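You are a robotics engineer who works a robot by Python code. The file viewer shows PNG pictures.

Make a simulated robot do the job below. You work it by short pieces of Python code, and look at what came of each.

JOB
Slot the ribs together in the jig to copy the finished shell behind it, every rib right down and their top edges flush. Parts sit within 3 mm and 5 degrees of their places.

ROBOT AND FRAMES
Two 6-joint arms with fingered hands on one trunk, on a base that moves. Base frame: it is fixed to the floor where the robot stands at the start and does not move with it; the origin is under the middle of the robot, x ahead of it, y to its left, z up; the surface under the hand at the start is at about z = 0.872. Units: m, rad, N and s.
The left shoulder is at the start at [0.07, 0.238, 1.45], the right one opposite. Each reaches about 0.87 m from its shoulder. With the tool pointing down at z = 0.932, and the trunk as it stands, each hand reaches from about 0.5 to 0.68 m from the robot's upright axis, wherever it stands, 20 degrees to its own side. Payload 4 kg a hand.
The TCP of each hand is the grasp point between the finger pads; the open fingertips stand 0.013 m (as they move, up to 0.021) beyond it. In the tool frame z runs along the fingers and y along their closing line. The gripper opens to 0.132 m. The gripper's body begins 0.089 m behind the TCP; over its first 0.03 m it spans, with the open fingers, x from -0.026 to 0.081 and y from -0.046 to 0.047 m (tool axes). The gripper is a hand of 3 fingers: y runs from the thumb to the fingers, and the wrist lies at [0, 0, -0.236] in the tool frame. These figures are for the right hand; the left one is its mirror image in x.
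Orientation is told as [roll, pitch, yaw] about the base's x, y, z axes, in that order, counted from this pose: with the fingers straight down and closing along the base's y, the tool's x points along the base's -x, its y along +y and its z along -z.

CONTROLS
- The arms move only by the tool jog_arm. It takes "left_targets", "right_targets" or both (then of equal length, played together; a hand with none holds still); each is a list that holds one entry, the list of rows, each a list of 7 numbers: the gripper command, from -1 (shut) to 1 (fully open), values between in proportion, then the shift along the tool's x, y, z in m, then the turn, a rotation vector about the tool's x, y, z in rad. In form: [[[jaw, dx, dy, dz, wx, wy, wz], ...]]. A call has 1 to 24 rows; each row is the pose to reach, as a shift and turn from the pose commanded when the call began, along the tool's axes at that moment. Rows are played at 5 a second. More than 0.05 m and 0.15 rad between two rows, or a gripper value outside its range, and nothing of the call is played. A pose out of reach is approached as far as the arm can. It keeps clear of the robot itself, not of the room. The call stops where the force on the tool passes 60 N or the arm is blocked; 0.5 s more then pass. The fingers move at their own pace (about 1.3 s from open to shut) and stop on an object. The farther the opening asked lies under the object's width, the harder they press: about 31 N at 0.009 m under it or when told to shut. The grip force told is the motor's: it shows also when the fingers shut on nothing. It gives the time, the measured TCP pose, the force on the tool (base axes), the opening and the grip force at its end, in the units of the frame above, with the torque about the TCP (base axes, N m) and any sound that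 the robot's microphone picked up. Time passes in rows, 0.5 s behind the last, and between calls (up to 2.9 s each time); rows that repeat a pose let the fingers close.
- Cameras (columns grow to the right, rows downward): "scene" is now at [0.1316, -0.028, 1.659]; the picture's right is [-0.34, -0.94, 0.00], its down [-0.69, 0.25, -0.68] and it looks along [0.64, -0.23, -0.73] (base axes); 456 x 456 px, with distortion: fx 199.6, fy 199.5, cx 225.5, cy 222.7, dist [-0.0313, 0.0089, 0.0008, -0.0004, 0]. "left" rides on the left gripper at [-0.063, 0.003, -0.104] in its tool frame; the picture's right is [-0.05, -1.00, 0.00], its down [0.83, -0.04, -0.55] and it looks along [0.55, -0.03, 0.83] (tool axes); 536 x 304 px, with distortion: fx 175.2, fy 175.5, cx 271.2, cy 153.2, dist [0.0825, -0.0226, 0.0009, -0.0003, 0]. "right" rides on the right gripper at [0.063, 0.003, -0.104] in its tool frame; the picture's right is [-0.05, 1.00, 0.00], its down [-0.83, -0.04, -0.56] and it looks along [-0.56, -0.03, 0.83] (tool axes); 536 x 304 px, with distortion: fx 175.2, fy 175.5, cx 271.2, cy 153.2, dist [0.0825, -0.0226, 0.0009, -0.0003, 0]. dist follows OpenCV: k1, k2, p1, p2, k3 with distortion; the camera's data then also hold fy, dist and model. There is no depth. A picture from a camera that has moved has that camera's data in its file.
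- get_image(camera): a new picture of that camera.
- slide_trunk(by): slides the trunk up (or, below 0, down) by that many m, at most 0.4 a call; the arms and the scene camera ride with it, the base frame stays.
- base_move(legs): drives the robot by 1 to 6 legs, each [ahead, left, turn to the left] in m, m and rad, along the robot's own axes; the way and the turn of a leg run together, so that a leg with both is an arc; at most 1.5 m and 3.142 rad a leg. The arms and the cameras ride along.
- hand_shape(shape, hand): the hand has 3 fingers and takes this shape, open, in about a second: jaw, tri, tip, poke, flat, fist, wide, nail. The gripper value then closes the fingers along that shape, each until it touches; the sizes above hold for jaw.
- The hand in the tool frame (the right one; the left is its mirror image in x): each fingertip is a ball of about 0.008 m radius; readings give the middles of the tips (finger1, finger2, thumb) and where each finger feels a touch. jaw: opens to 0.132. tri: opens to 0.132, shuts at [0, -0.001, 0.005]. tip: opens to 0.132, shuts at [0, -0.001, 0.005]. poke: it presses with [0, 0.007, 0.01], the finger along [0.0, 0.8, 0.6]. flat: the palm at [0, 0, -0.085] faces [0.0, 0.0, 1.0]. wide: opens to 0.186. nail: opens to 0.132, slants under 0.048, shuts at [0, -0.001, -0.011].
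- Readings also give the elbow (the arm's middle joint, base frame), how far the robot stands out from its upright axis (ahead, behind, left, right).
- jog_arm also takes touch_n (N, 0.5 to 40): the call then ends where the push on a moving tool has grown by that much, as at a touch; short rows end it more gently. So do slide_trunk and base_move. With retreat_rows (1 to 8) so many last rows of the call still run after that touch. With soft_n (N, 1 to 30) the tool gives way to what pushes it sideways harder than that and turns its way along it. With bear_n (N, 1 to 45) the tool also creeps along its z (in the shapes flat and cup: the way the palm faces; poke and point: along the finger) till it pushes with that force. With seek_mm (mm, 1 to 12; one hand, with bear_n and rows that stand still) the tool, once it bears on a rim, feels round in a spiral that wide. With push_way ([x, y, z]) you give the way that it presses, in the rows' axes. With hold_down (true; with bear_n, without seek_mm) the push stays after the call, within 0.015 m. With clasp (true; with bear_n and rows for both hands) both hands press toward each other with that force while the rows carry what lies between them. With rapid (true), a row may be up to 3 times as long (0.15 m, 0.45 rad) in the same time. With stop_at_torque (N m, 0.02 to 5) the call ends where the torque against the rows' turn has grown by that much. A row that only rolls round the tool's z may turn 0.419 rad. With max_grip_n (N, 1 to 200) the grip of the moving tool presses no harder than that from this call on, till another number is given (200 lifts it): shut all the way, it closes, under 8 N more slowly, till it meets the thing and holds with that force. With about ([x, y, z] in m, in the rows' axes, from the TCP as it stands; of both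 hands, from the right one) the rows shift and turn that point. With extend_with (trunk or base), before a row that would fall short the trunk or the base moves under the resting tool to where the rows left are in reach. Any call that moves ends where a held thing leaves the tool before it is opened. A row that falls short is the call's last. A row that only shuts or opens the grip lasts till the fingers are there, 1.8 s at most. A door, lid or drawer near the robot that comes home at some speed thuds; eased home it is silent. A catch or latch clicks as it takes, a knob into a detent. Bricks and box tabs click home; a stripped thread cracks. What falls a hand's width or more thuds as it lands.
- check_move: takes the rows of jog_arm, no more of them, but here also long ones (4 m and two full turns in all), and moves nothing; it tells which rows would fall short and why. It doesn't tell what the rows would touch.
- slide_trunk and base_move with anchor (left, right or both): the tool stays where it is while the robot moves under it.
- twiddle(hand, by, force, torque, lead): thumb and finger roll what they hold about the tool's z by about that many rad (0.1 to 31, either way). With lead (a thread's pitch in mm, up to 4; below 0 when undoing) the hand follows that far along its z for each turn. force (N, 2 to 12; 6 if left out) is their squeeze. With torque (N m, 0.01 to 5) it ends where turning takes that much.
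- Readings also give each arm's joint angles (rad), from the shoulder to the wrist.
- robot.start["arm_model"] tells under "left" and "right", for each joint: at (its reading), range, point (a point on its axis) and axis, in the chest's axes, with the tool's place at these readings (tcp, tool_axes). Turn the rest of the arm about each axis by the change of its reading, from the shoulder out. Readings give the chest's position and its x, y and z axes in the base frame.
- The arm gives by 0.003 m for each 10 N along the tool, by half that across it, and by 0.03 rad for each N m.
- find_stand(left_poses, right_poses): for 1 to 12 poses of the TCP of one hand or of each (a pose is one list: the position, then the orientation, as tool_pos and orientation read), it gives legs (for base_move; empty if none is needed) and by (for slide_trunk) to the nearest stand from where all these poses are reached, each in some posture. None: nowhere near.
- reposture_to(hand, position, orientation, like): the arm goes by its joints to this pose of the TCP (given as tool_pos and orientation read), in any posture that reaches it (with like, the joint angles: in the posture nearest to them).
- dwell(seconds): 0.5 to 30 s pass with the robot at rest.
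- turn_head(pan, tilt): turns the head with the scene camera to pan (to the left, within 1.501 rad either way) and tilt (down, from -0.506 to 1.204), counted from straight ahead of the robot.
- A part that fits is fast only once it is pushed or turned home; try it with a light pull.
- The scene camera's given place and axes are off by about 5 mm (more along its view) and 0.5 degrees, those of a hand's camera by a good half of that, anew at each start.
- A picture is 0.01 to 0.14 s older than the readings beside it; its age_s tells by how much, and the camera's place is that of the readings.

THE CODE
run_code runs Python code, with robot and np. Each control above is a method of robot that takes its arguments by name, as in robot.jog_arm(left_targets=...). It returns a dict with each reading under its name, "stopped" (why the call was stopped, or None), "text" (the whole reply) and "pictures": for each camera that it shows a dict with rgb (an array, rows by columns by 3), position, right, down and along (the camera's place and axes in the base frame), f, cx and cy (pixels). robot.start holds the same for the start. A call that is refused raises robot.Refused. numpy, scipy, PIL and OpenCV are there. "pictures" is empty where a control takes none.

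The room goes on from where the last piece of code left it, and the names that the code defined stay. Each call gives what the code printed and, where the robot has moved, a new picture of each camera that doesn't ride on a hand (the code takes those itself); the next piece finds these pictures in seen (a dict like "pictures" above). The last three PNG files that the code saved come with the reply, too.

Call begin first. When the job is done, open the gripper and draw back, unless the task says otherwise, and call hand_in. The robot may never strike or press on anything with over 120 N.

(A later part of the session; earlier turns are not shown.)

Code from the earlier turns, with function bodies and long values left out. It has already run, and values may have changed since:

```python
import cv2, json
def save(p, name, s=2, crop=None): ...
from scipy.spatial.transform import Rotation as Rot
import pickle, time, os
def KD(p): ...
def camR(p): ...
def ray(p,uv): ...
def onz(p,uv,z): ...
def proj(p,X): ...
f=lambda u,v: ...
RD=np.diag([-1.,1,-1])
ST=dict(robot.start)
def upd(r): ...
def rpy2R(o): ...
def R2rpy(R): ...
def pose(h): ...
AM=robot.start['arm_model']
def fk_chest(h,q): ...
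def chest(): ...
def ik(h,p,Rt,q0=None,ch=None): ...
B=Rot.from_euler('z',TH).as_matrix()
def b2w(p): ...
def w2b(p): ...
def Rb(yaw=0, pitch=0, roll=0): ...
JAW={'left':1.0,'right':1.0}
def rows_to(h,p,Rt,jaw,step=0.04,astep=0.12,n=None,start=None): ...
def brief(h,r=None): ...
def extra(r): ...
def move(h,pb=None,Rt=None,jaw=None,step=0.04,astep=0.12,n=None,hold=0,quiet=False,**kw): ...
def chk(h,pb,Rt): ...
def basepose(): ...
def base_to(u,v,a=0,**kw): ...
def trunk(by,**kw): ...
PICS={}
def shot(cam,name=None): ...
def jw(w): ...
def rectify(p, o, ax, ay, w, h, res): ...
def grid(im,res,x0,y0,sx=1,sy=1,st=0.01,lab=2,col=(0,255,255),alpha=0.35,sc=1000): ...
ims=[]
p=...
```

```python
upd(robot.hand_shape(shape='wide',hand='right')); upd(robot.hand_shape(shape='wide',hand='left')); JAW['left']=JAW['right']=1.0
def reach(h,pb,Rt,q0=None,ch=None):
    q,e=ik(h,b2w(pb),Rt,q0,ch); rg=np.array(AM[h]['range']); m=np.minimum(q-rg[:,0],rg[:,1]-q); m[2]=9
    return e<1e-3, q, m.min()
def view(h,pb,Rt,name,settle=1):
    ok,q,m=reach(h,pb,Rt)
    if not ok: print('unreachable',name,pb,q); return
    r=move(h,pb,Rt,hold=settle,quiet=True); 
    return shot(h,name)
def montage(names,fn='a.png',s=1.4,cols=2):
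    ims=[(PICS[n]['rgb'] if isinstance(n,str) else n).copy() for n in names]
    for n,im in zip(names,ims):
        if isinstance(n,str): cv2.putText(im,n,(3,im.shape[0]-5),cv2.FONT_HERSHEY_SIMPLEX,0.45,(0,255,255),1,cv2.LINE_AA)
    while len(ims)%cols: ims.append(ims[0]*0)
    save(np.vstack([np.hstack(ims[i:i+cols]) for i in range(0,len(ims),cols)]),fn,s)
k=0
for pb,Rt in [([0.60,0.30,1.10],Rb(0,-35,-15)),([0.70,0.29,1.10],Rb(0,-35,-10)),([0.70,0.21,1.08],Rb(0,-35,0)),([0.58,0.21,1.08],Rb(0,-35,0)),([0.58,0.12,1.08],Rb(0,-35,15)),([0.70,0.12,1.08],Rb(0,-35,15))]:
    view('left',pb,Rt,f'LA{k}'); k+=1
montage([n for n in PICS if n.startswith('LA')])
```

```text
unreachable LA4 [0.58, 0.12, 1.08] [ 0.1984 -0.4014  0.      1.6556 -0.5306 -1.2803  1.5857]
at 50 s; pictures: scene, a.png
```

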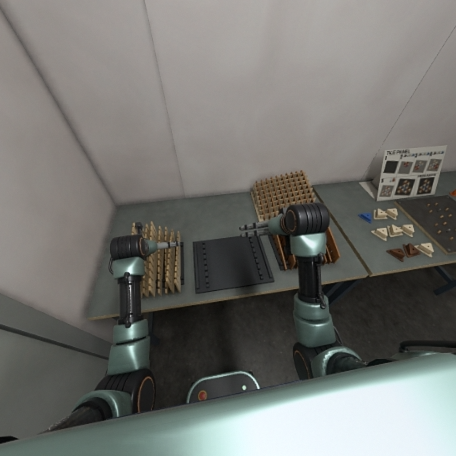

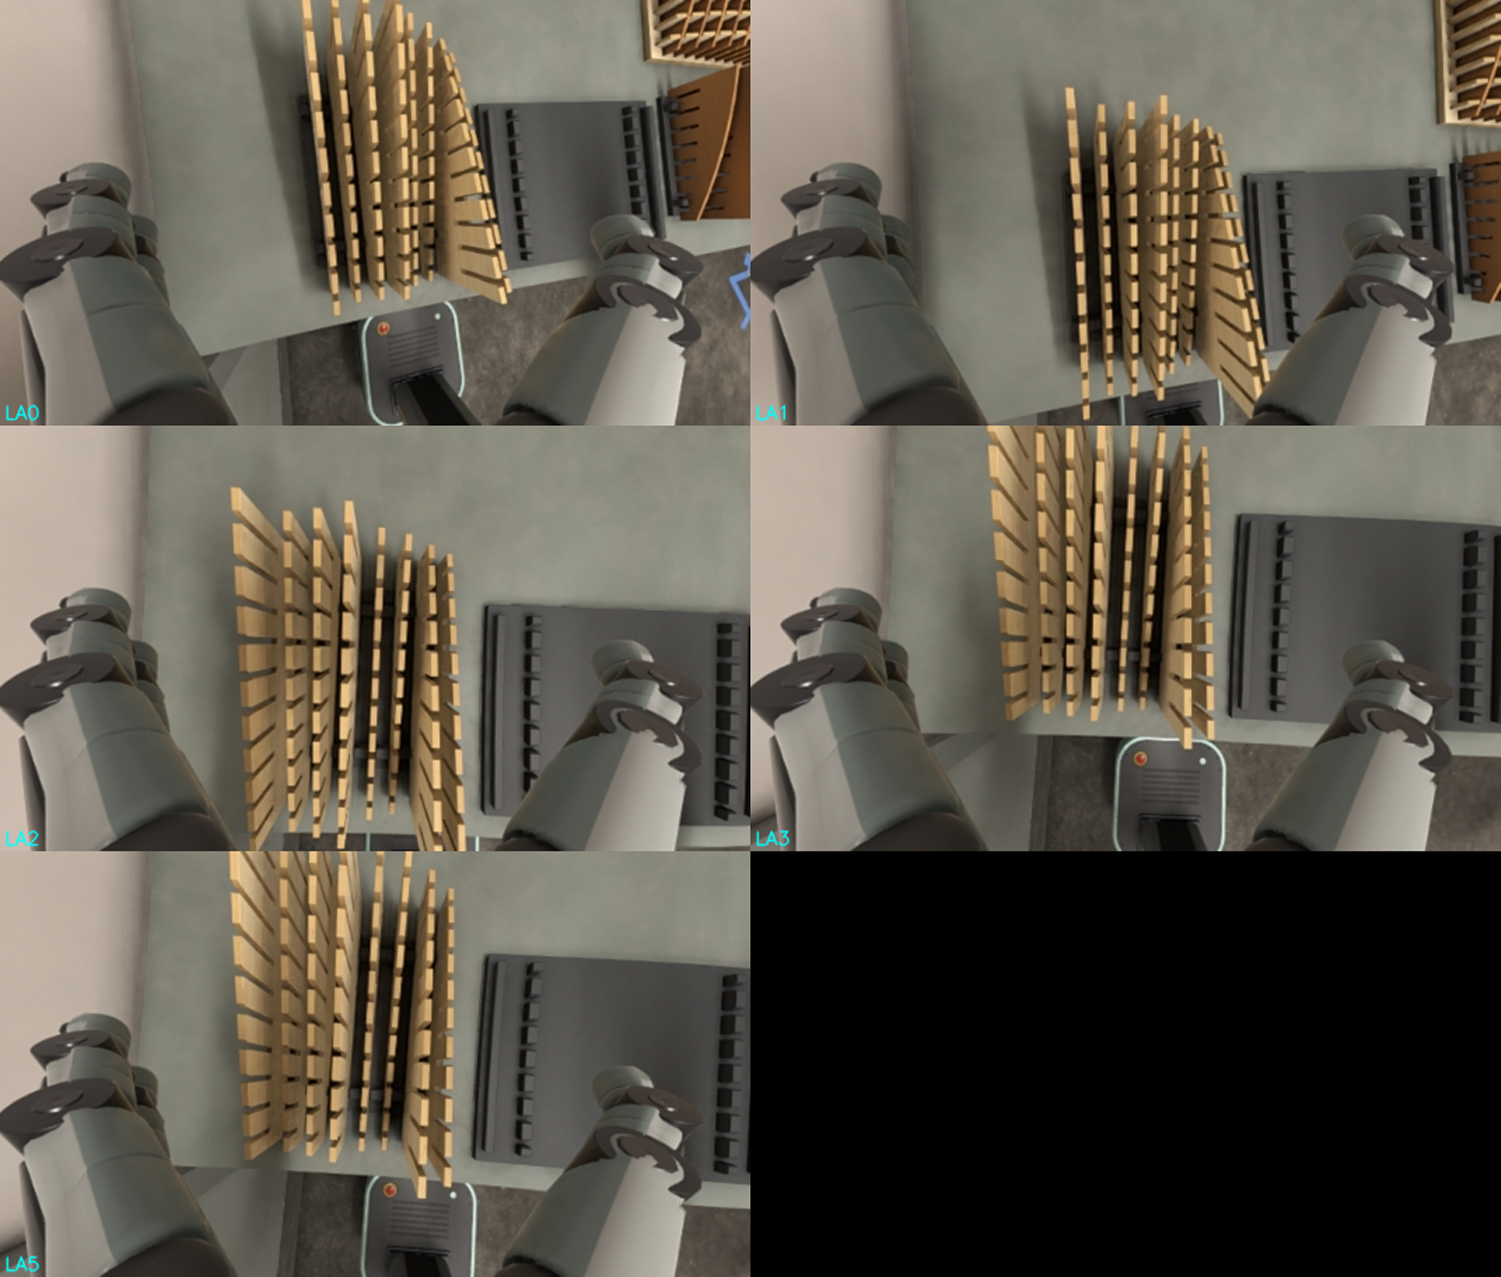

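```python
brief('left'); print(ST['text'])
for n in PICS:
    if n.startswith('LA'): print(n,w2b(PICS[n]['position']),w2b(PICS[n]['along']),PICS[n]['age_s'],w2b(PICS[n]['st']['left_tool_pos']))
save(shot('left','LA6'),'l.png')
```

```text
l t=50 p=[0.595 0.197 1.08 ] rpy=[  1.78 -34.89   0.68] F=[ 0.  -0.4  0.2] T=[ 0.01 -0.02  0.02] w=0.1858 g=0.0 
clock: 49.6
left_tool_pos: [0.6257, 0.0363, 1.08]
left_orientation: [0.031, -0.609, -0.25]
left_contact_force: [-0.1, -0.4, 0.2]
left_ft_torque: [0.0, -0.02, 0.02]
left_width: 0.1858
left_finger_force: 0.0
left_shape: wide
left_fingertips: [[-0.0126, 0.1021, -0.0134], [0.0113, 0.1016, -0.013], [-0.0004, -0.1021, -0.0159]]
left_joint angles: [0.168, -0.173, 0.0, 1.782, -0.197, -1.333, 1.553]
left_elbow: [0.1946, 0.1352, 1.1864]
left hand out of reach, approached as far as the arm can: row 1 (row 1: the arm would meet the robot's body; short by 0.018 m and 0.035 rad)
right_tool_pos: [0.4508, -0.3636, 1.1928]
right_orientation: [-0.003, -0.609, -0.262]
right_contact_force: [0.0, 1.2, 0.4]
right_ft_torque: [-0.03, 0.0, 0.0]
right_width: 0.1858
right_finger_force: 0.1
right_shape: wide
right_fingertips: [[0.0118, 0.1022, -0.0117], [-0.0118, 0.1018, -0.0121], [0.0003, -0.1014, -0.0162]]
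right_joint angles: [0.157, -0.03, 0.0, 2.217, -0.028, -1.761, -1.59]
right_elbow: [0.0844, -0.259, 1.1799]
left joints allow a turn about the tool's z of: [4.538, -1.396]
trunk travel left (down, up): [-0.939, 0.001]
robot x, y, heading: [0.0011, 0.0019, -0.262]
stands out: [0.607, 0.268, 0.311, 0.347]
chest position: [0.0034, 0.0, 1.4932]
chest axes: [[0.9658, -0.2594, -0.0024], [0.2594, 0.9658, 0.0001], [0.0023, -0.0007, 1.0]]
head pan, tilt: [-0.15, 0.848]
LA0 [0.5923 0.3295 1.2178] [ 0.0055 -0.2426 -0.9701] 0.034 [0.597  0.2997 1.1012]
LA1 [0.6957 0.3112 1.219 ] [ 0.0131 -0.1784 -0.9838] 0.036 [0.7031 0.2893 1.1002]
LA2 [0.6923 0.2133 1.2013] [ 0.0219 -0.0236 -0.9995] 0.05 [0.6994 0.2107 1.0801]
LA3 [0.5691 0.2126 1.2011] [ 0.0206 -0.0317 -0.9993] 0.036 [0.577  0.2096 1.079 ]
LA5 [0.587  0.197  1.2009] [ 0.0232 -0.004  -0.9997] 0.053 [0.595 0.197 1.08 ]
at 50 s; pictures: l.png
```

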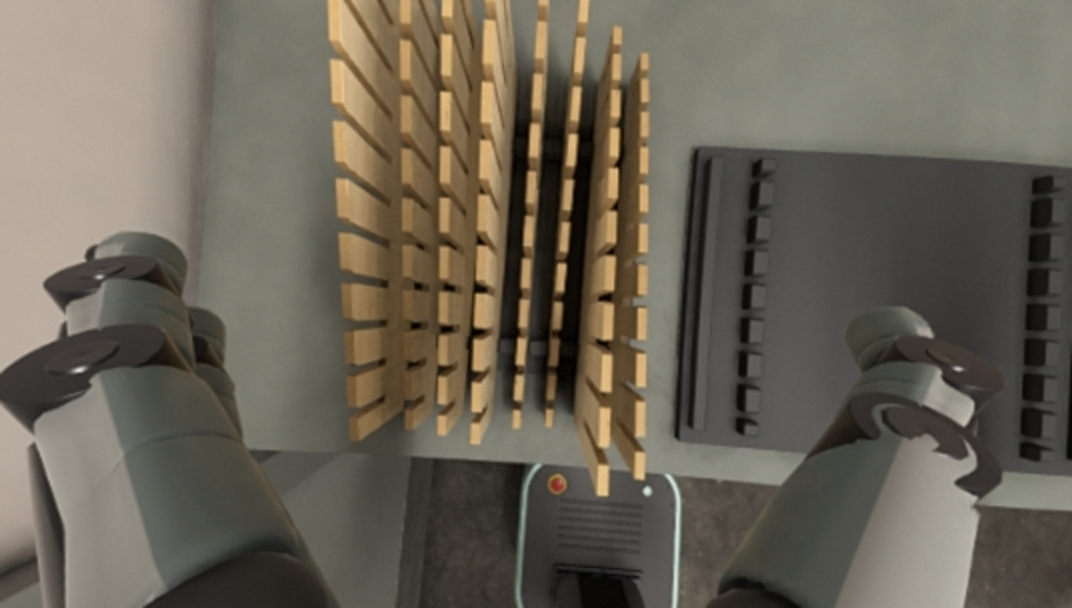

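```python
def extra(r):
    for l in r['text'].split('\n'):
        k=l.split(':')[0]
        if 'joints allow' in l: continue
        if not(k.startswith('left_') or k.startswith('right_') or k in('clock','trunk travel left (down, up)','robot x, y, heading','stands out','chest position','chest axes','head pan, tilt')): print('   >>',l)
def move(h,pb=None,Rt=None,jaw=None,step=0.04,astep=0.12,n=None,hold=0,quiet=False,**kw):
    if jaw is not None: JAW[h]=jaw
    p0,R0=pose(h); p=p0 if pb is None else b2w(pb); Rt=R0 if Rt is None else Rt
    while True:
        rows=rows_to(h,p,Rt,JAW[h],step,astep,n)
        last=len(rows)+hold<=24
        rows=rows+[rows[-1]]*hold if last else rows[:min(24,max(1,len(rows)-1))]
        r=upd(robot.jog_arm(**{h+'_targets':[rows]},**kw)); r['short']='out of reach' in r['text']
        if last or r['stopped'] or r['short']: break
        n=None
    if not quiet or r['stopped'] or r['short']: brief(h,r)
    extra(r)
    return r
move('left',[0.6,0.25,1.12],Rb(0,-35))
base_to(0.0,-0.21,0)
k=0
for pb,Rt in [([0.72,0.14,1.08],Rb(0,-35,5)),([0.60,0.14,1.08],Rb(0,-35,5)),([0.60,0.08,1.06],Rb(0,-35,15)),([0.72,0.08,1.06],Rb(0,-35,15)),([0.62,0.03,0.98],Rb(0,-35,0))]:
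    view('left',pb,Rt,f'LB{k}'); k+=1
montage([n for n in PICS if n.startswith('LB')])
```

```text
l t=51 p=[0.6013 0.2514 1.1192] rpy=[  0.23 -35.24  -0.13] F=[-0.3 -0.2 -0.8] T=[0.02 0.01 0.02] w=0.1858 g=0.1 
base [-0.0032 -0.2122  0.0048] None
at 63 s; pictures: scene, a.png
```

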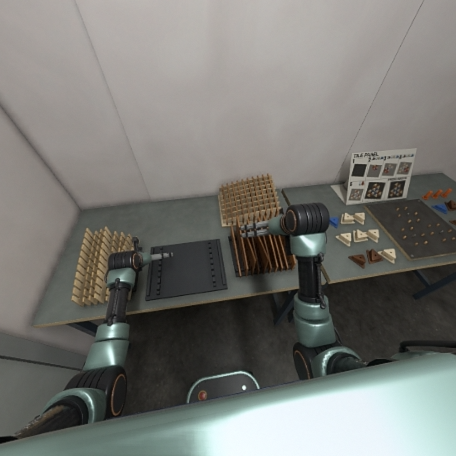

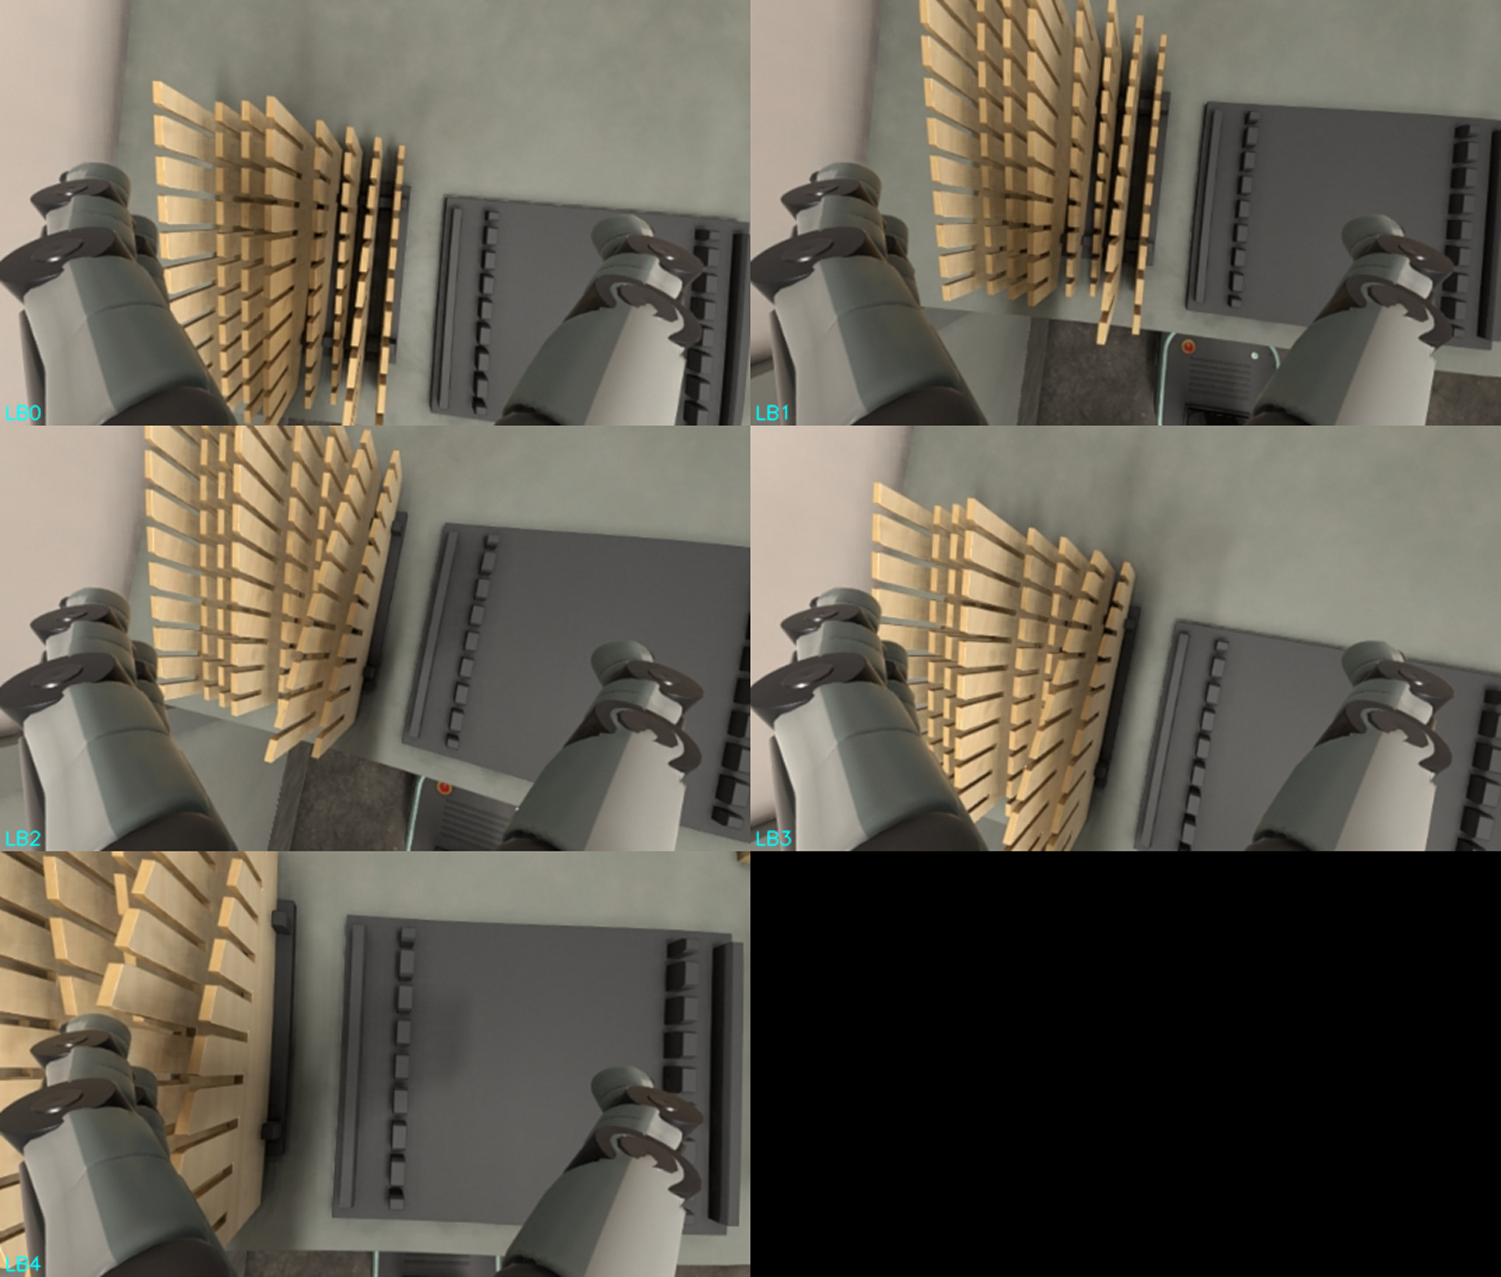

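```python
print(ST['text']); brief('left')
move('left',[0.62,0.03,1.10],Rb(0,-35))
view('left',[0.60,0.14,1.08],Rb(0,-35,5),'LB5')
montage(['LB1','LB5'],s=1.5)
```

```text
clock: 62.5
left_tool_pos: [0.6061, -0.1303, 0.9809]
left_orientation: [0.0, -0.613, -0.261]
left_contact_force: [-0.3, 0.1, -0.4]
left_ft_torque: [0.01, -0.02, 0.0]
left_width: 0.1858
left_finger_force: 0.2
left_shape: wide
left_fingertips: [[-0.0126, 0.1021, -0.0134], [0.0113, 0.1016, -0.013], [-0.0004, -0.1021, -0.0159]]
left_joint angles: [0.204, 0.012, 0.0, 1.428, 0.016, -1.018, 1.566]
left_elbow: [0.1674, -0.0147, 1.185]
right_tool_pos: [0.3968, -0.5659, 1.1926]
right_orientation: [-0.003, -0.609, -0.258]
right_contact_force: [0.2, 0.4, -0.3]
right_ft_torque: [-0.02, 0.01, 0.0]
right_width: 0.1858
right_finger_force: 0.1
right_shape: wide
right_fingertips: [[0.0118, 0.1022, -0.0117], [-0.0118, 0.1018, -0.0121], [0.0003, -0.1014, -0.0162]]
right_joint angles: [0.157, -0.03, 0.0, 2.217, -0.028, -1.761, -1.59]
right_elbow: [0.0306, -0.465, 1.1758]
left joints allow a turn about the tool's z of: [4.538, -1.396]
trunk travel left (down, up): [-0.939, 0.001]
robot x, y, heading: [-0.058, -0.204, -0.257]
stands out: [0.635, 0.269, 0.356, 0.347]
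chest position: [-0.0521, -0.2061, 1.4942]
chest axes: [[0.9662, -0.2577, -0.0021], [0.2577, 0.9662, 0.0], [0.002, -0.0005, 1.0]]
head pan, tilt: [-0.15, 0.848]
l t=62 p=[0.6192 0.031  0.9809] rpy=[  0.   -35.12   0.05] F=[-0.3  0.  -0.4] T=[ 0.01 -0.02  0.  ] w=0.1858 g=0.2 
l t=64 p=[0.6212 0.0286 1.0984] rpy=[  0.   -35.01  -0.07] F=[ 0.4  0.1 -0.4] T=[ 0.   -0.01 -0.02] w=0.1858 g=0.0
at 65 s; pictures: scene, a.png
```

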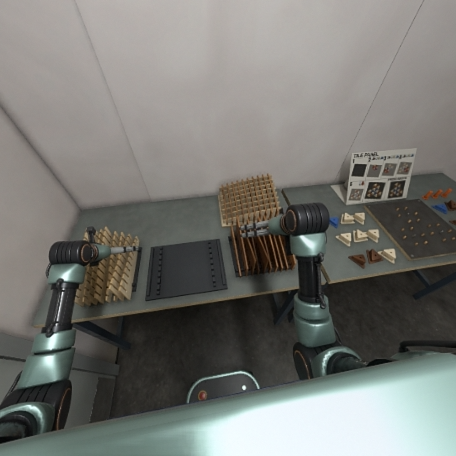

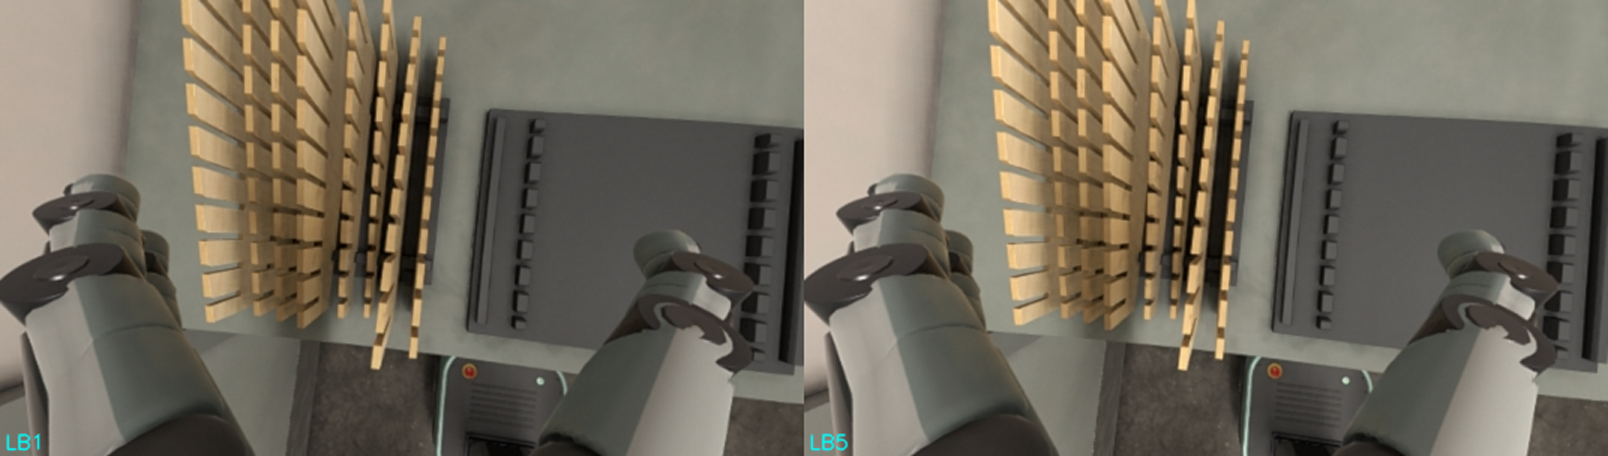

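```python
def RT(yaw=0,pitch=0,roll=0):
    return B@Rot.from_euler('zxy',[yaw,roll,pitch],degrees=True).as_matrix()@RD
move('left',[0.55,0.05,1.15],Rb(0,-35),quiet=True)
k=0
for pb,Rt in [([0.58,-0.45,1.10],RT(0,0)),([0.52,-0.56,1.10],RT(0,0,0))]:
    view('right',pb,Rt,f'RA{k}'); k+=1
move('right',[0.60,-0.47,1.14],RT(-90,-30),quiet=True)
move('right',[0.60,-0.47,1.12],RT(-179,-35))
for pb,Rt in [([0.60,-0.44,1.08],RT(-180,-35,0)),([0.68,-0.44,1.08],RT(-180,-35,0)),([0.68,-0.53,1.08],RT(-180,-35,5)),([0.60,-0.53,1.08],RT(-180,-35,5)),([0.60,-0.62,1.09],RT(-180,-35,10)),([0.68,-0.62,1.09],RT(-180,-35,10))]:
    view('right',pb,Rt,f'RA{k}'); k+=1
montage([n for n in PICS if n.startswith('RA')])
```

```text
r t=76 p=[ 0.6013 -0.4702  1.1204] rpy=[   0.46   35.12 -178.84] F=[ 0.2 -0.7  0.1] T=[ 0.   -0.01  0.02] w=0.1858 g=0.1
at 83 s; pictures: scene, a.png
```

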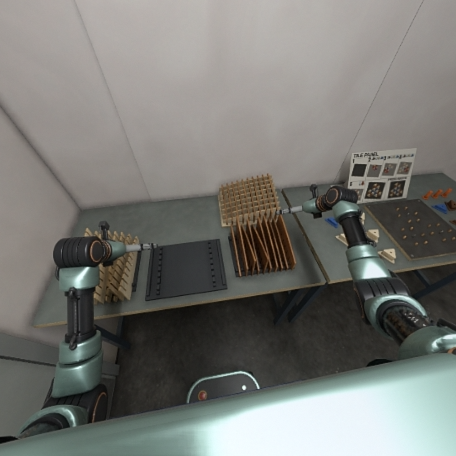

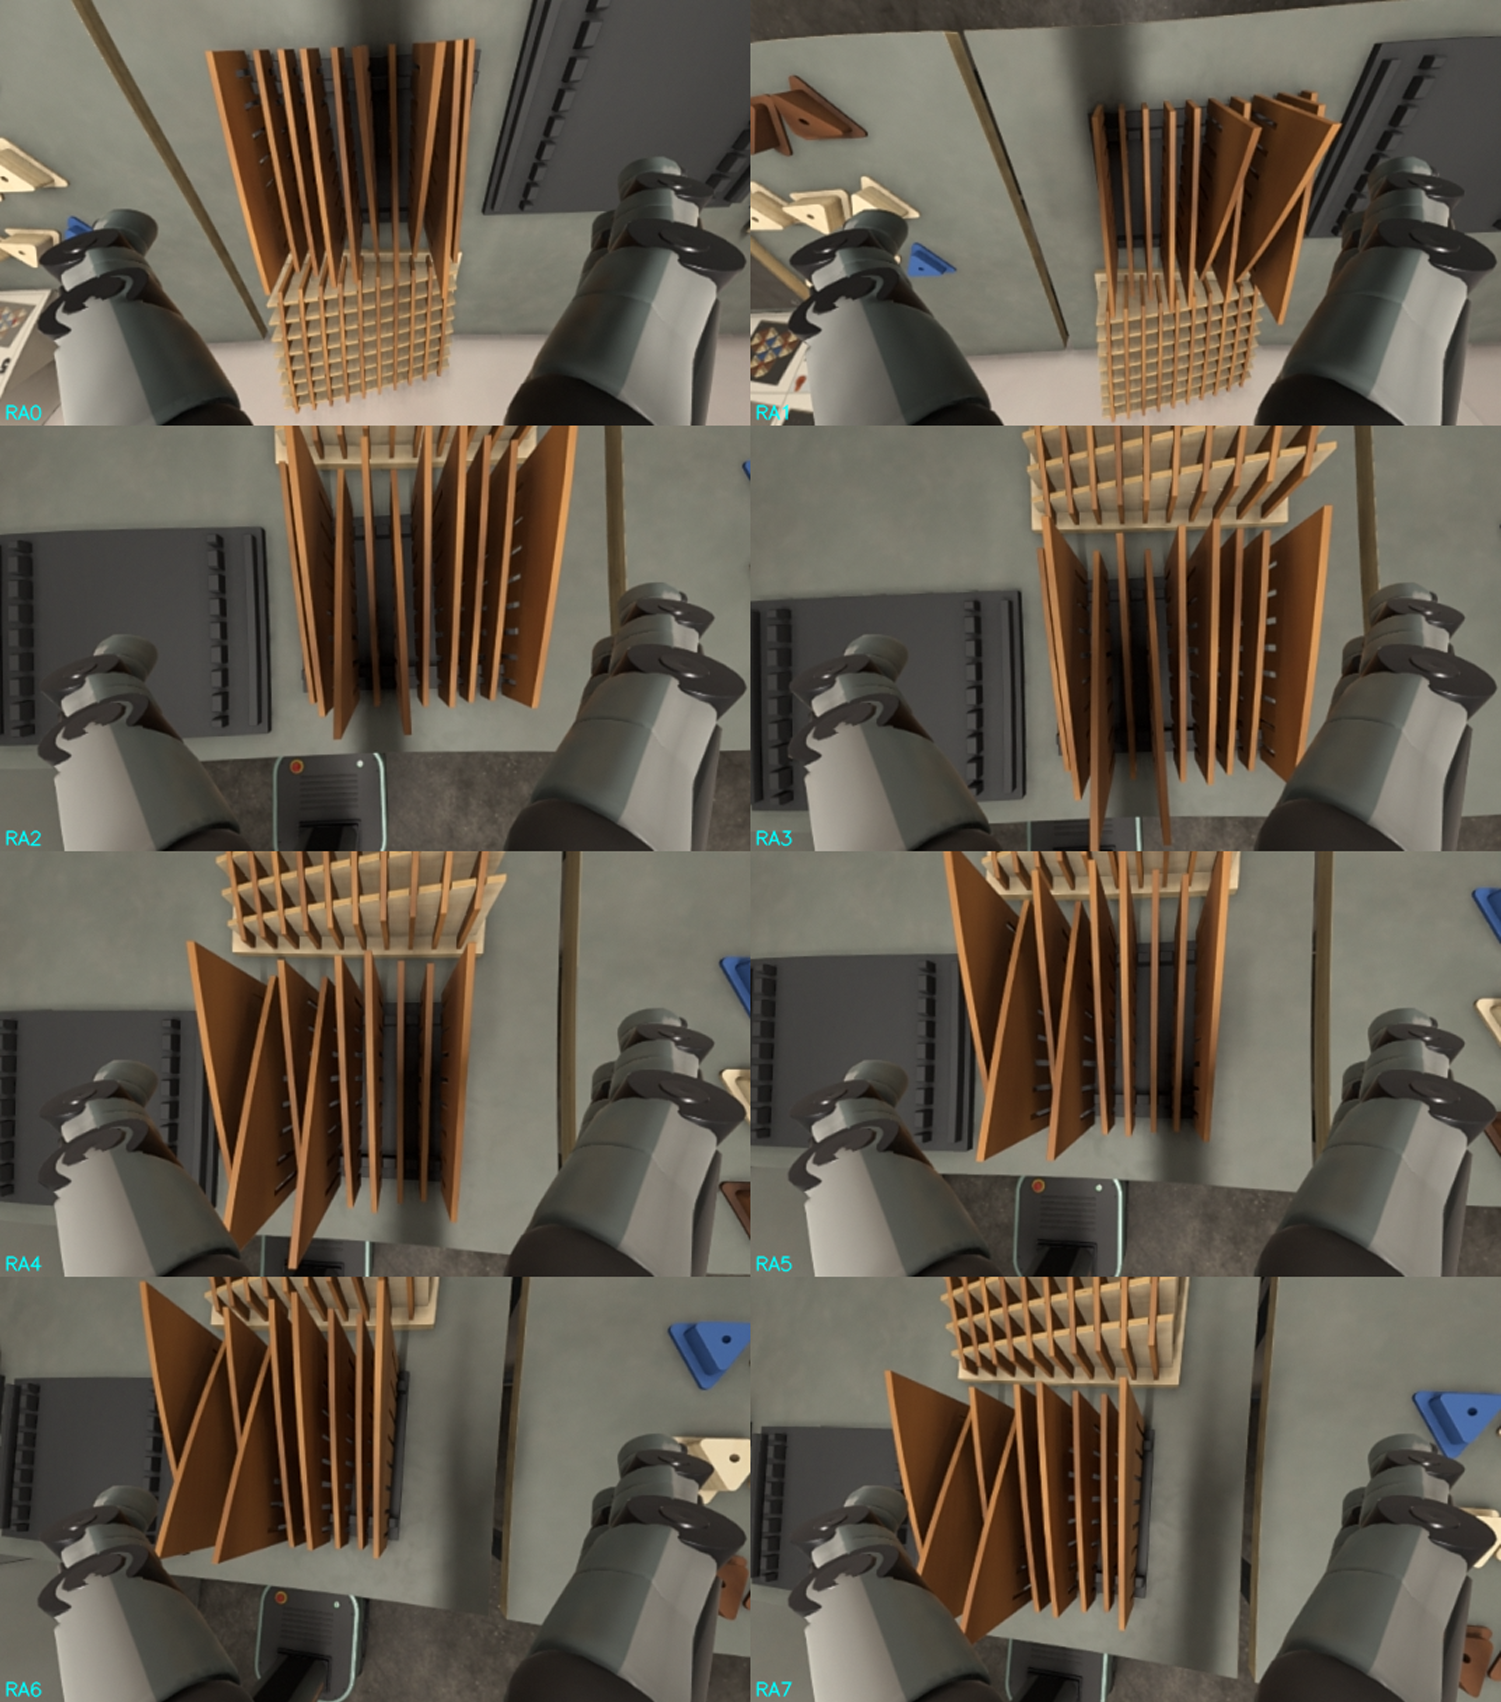

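```python
move('right',[0.60,-0.47,1.14],RT(-180,-35),quiet=True)
base_to(0.15,-0.21,0)
k=0
for pb,Rt in [([0.78,-0.46,1.10],RT(-180,-45,0)),([0.90,-0.46,1.12],RT(-180,-40,0)),([0.88,-0.56,1.13],RT(-180,-40,5)),([0.85,-0.64,1.13],RT(-180,-45,12))]:
    view('right',pb,Rt,f'RB{k}'); k+=1
move('right',[0.78,-0.47,1.15],RT(-180,-35),quiet=True)
base_to(0.15,0.0,0)
for pb,Rt in [([0.90,-0.36,1.11],RT(-180,-40,-10)),([0.90,-0.27,1.09],RT(-180,-40,-20)),([0.75,-0.29,1.09],RT(-180,-40,-15)),([0.63,-0.28,1.09],RT(-180,-35,-15))]:
    view('right',pb,Rt,f'RB{k}'); k+=1
montage([n for n in PICS if n.startswith('RB')])
```

```text
base [ 0.1524 -0.2096 -0.0072] None
base [0.1487 0.0034 0.0038] None
at 105 s; pictures: scene, a.png
```

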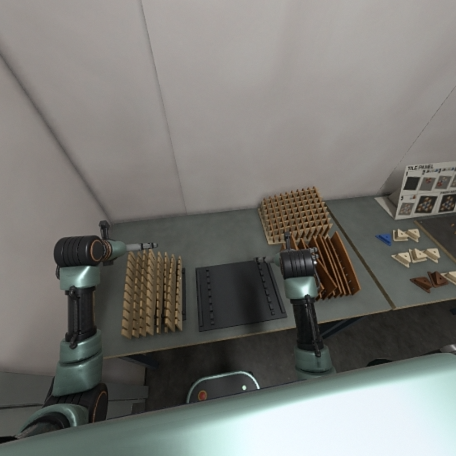

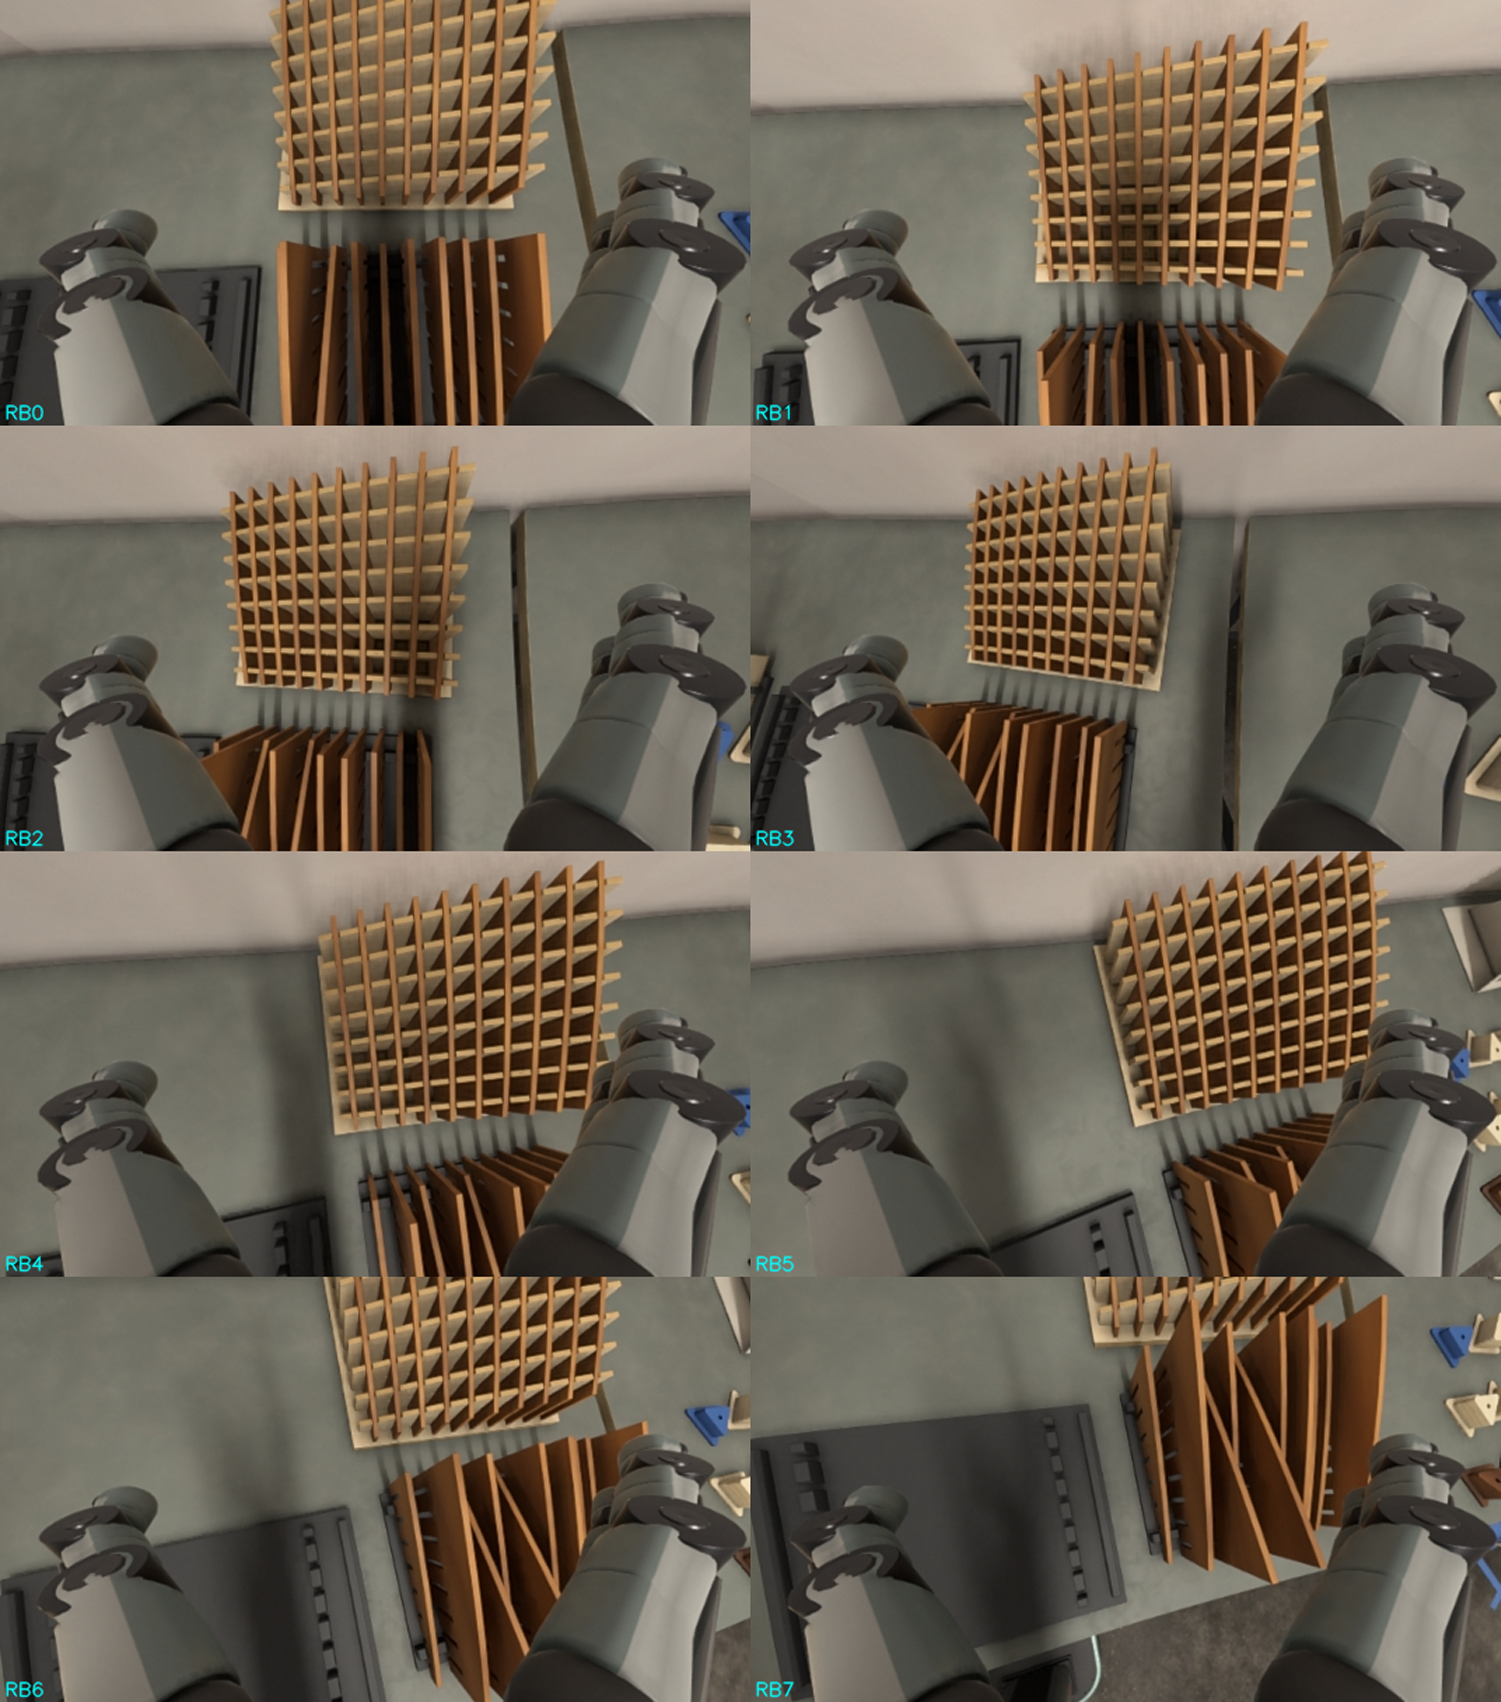

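```python
move('right',[0.66,-0.26,1.10],RT(-180,-35),quiet=True)
base_to(0.02,0.09,0)
k=0
for pb,Rt in [([0.62,-0.17,1.02],RT(-180,-35,0)),([0.62,-0.17,0.95],RT(-180,-35,0)),([0.68,-0.16,0.96],RT(-180,-15,0)),([0.61,-0.16,0.97],RT(-90,0,0)),([0.61,-0.18,1.02],RT(-90,0,-25)),([0.60,-0.16,0.97],RT(0,0,0)),([0.61,-0.16,0.96],RT(70,0,0)),([0.55,-0.16,0.95],RT(0,-15,0))]:
    view('right',pb,Rt,f'RC{k}'); k+=1
montage([n for n in PICS if n.startswith('RC')])
```

```text
base [0.0234 0.0884 0.0068] None
at 127 s; pictures: scene, a.png
```

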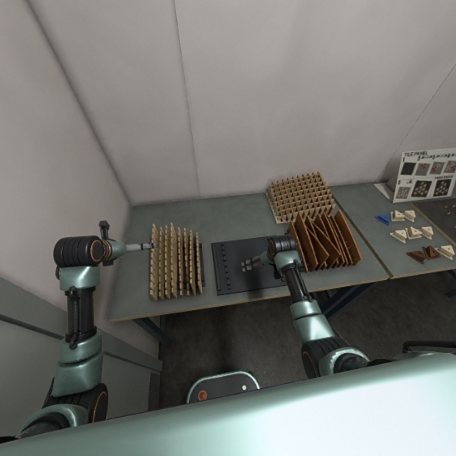

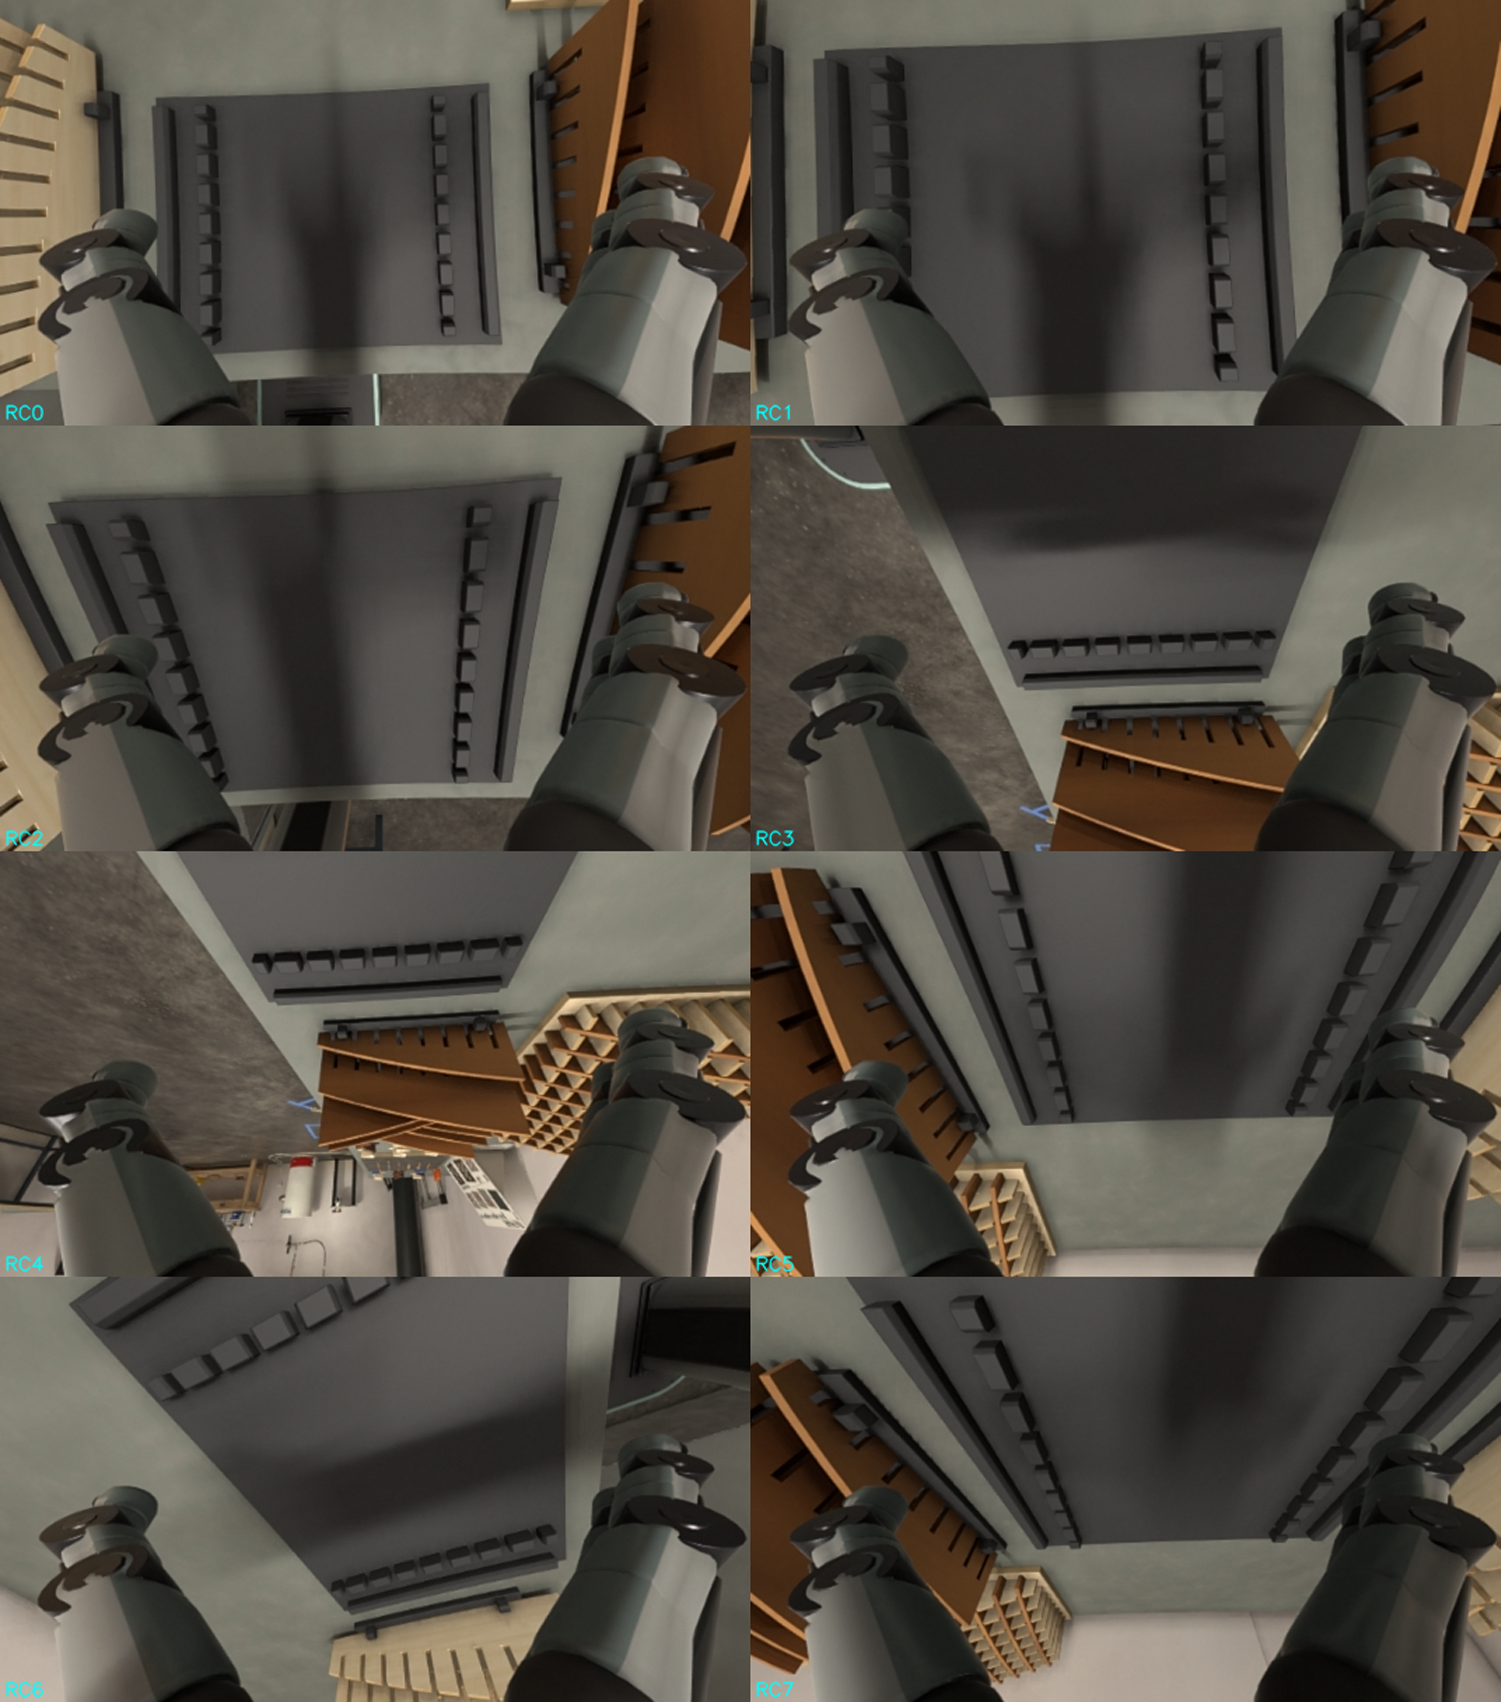

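```python
move('right',[0.55,-0.17,1.15],RT(0,-35),quiet=True)
base_to(0.02,-0.34,0)
k=0
for pb,Rt in [([0.62,-0.10,1.02],RT(0,-35,0)),([0.62,-0.08,0.95],RT(0,-35,0)),([0.68,-0.10,0.96],RT(0,-15,0)),([0.61,-0.10,0.96],RT(70,0,0)),([0.61,-0.10,0.97],RT(-10,0,0)),([0.61,-0.10,0.94],RT(-90,0,0)),([0.61,-0.04,0.96],RT(-90,0,-20)),([0.60,-0.08,0.96],RT(-180,0,0))]:
    view('left',pb,Rt,f'LC{k}'); k+=1
move('left',[0.60,-0.09,1.0],RT(-90,0,0))
montage([n for n in PICS if n.startswith('LC')])
pickle.dump(PICS,open('pics0.pkl','wb'))
```

```text
base [ 0.022  -0.3406  0.0018] None
l t=152 p=[ 0.6009 -0.09    0.9989] rpy=[ -0.17   0.11 -89.79] F=[-0.3 -0.2  0.1] T=[ 0.02 -0.01 -0.02] w=0.1858 g=0.0
at 152 s; pictures: scene, a.png
```

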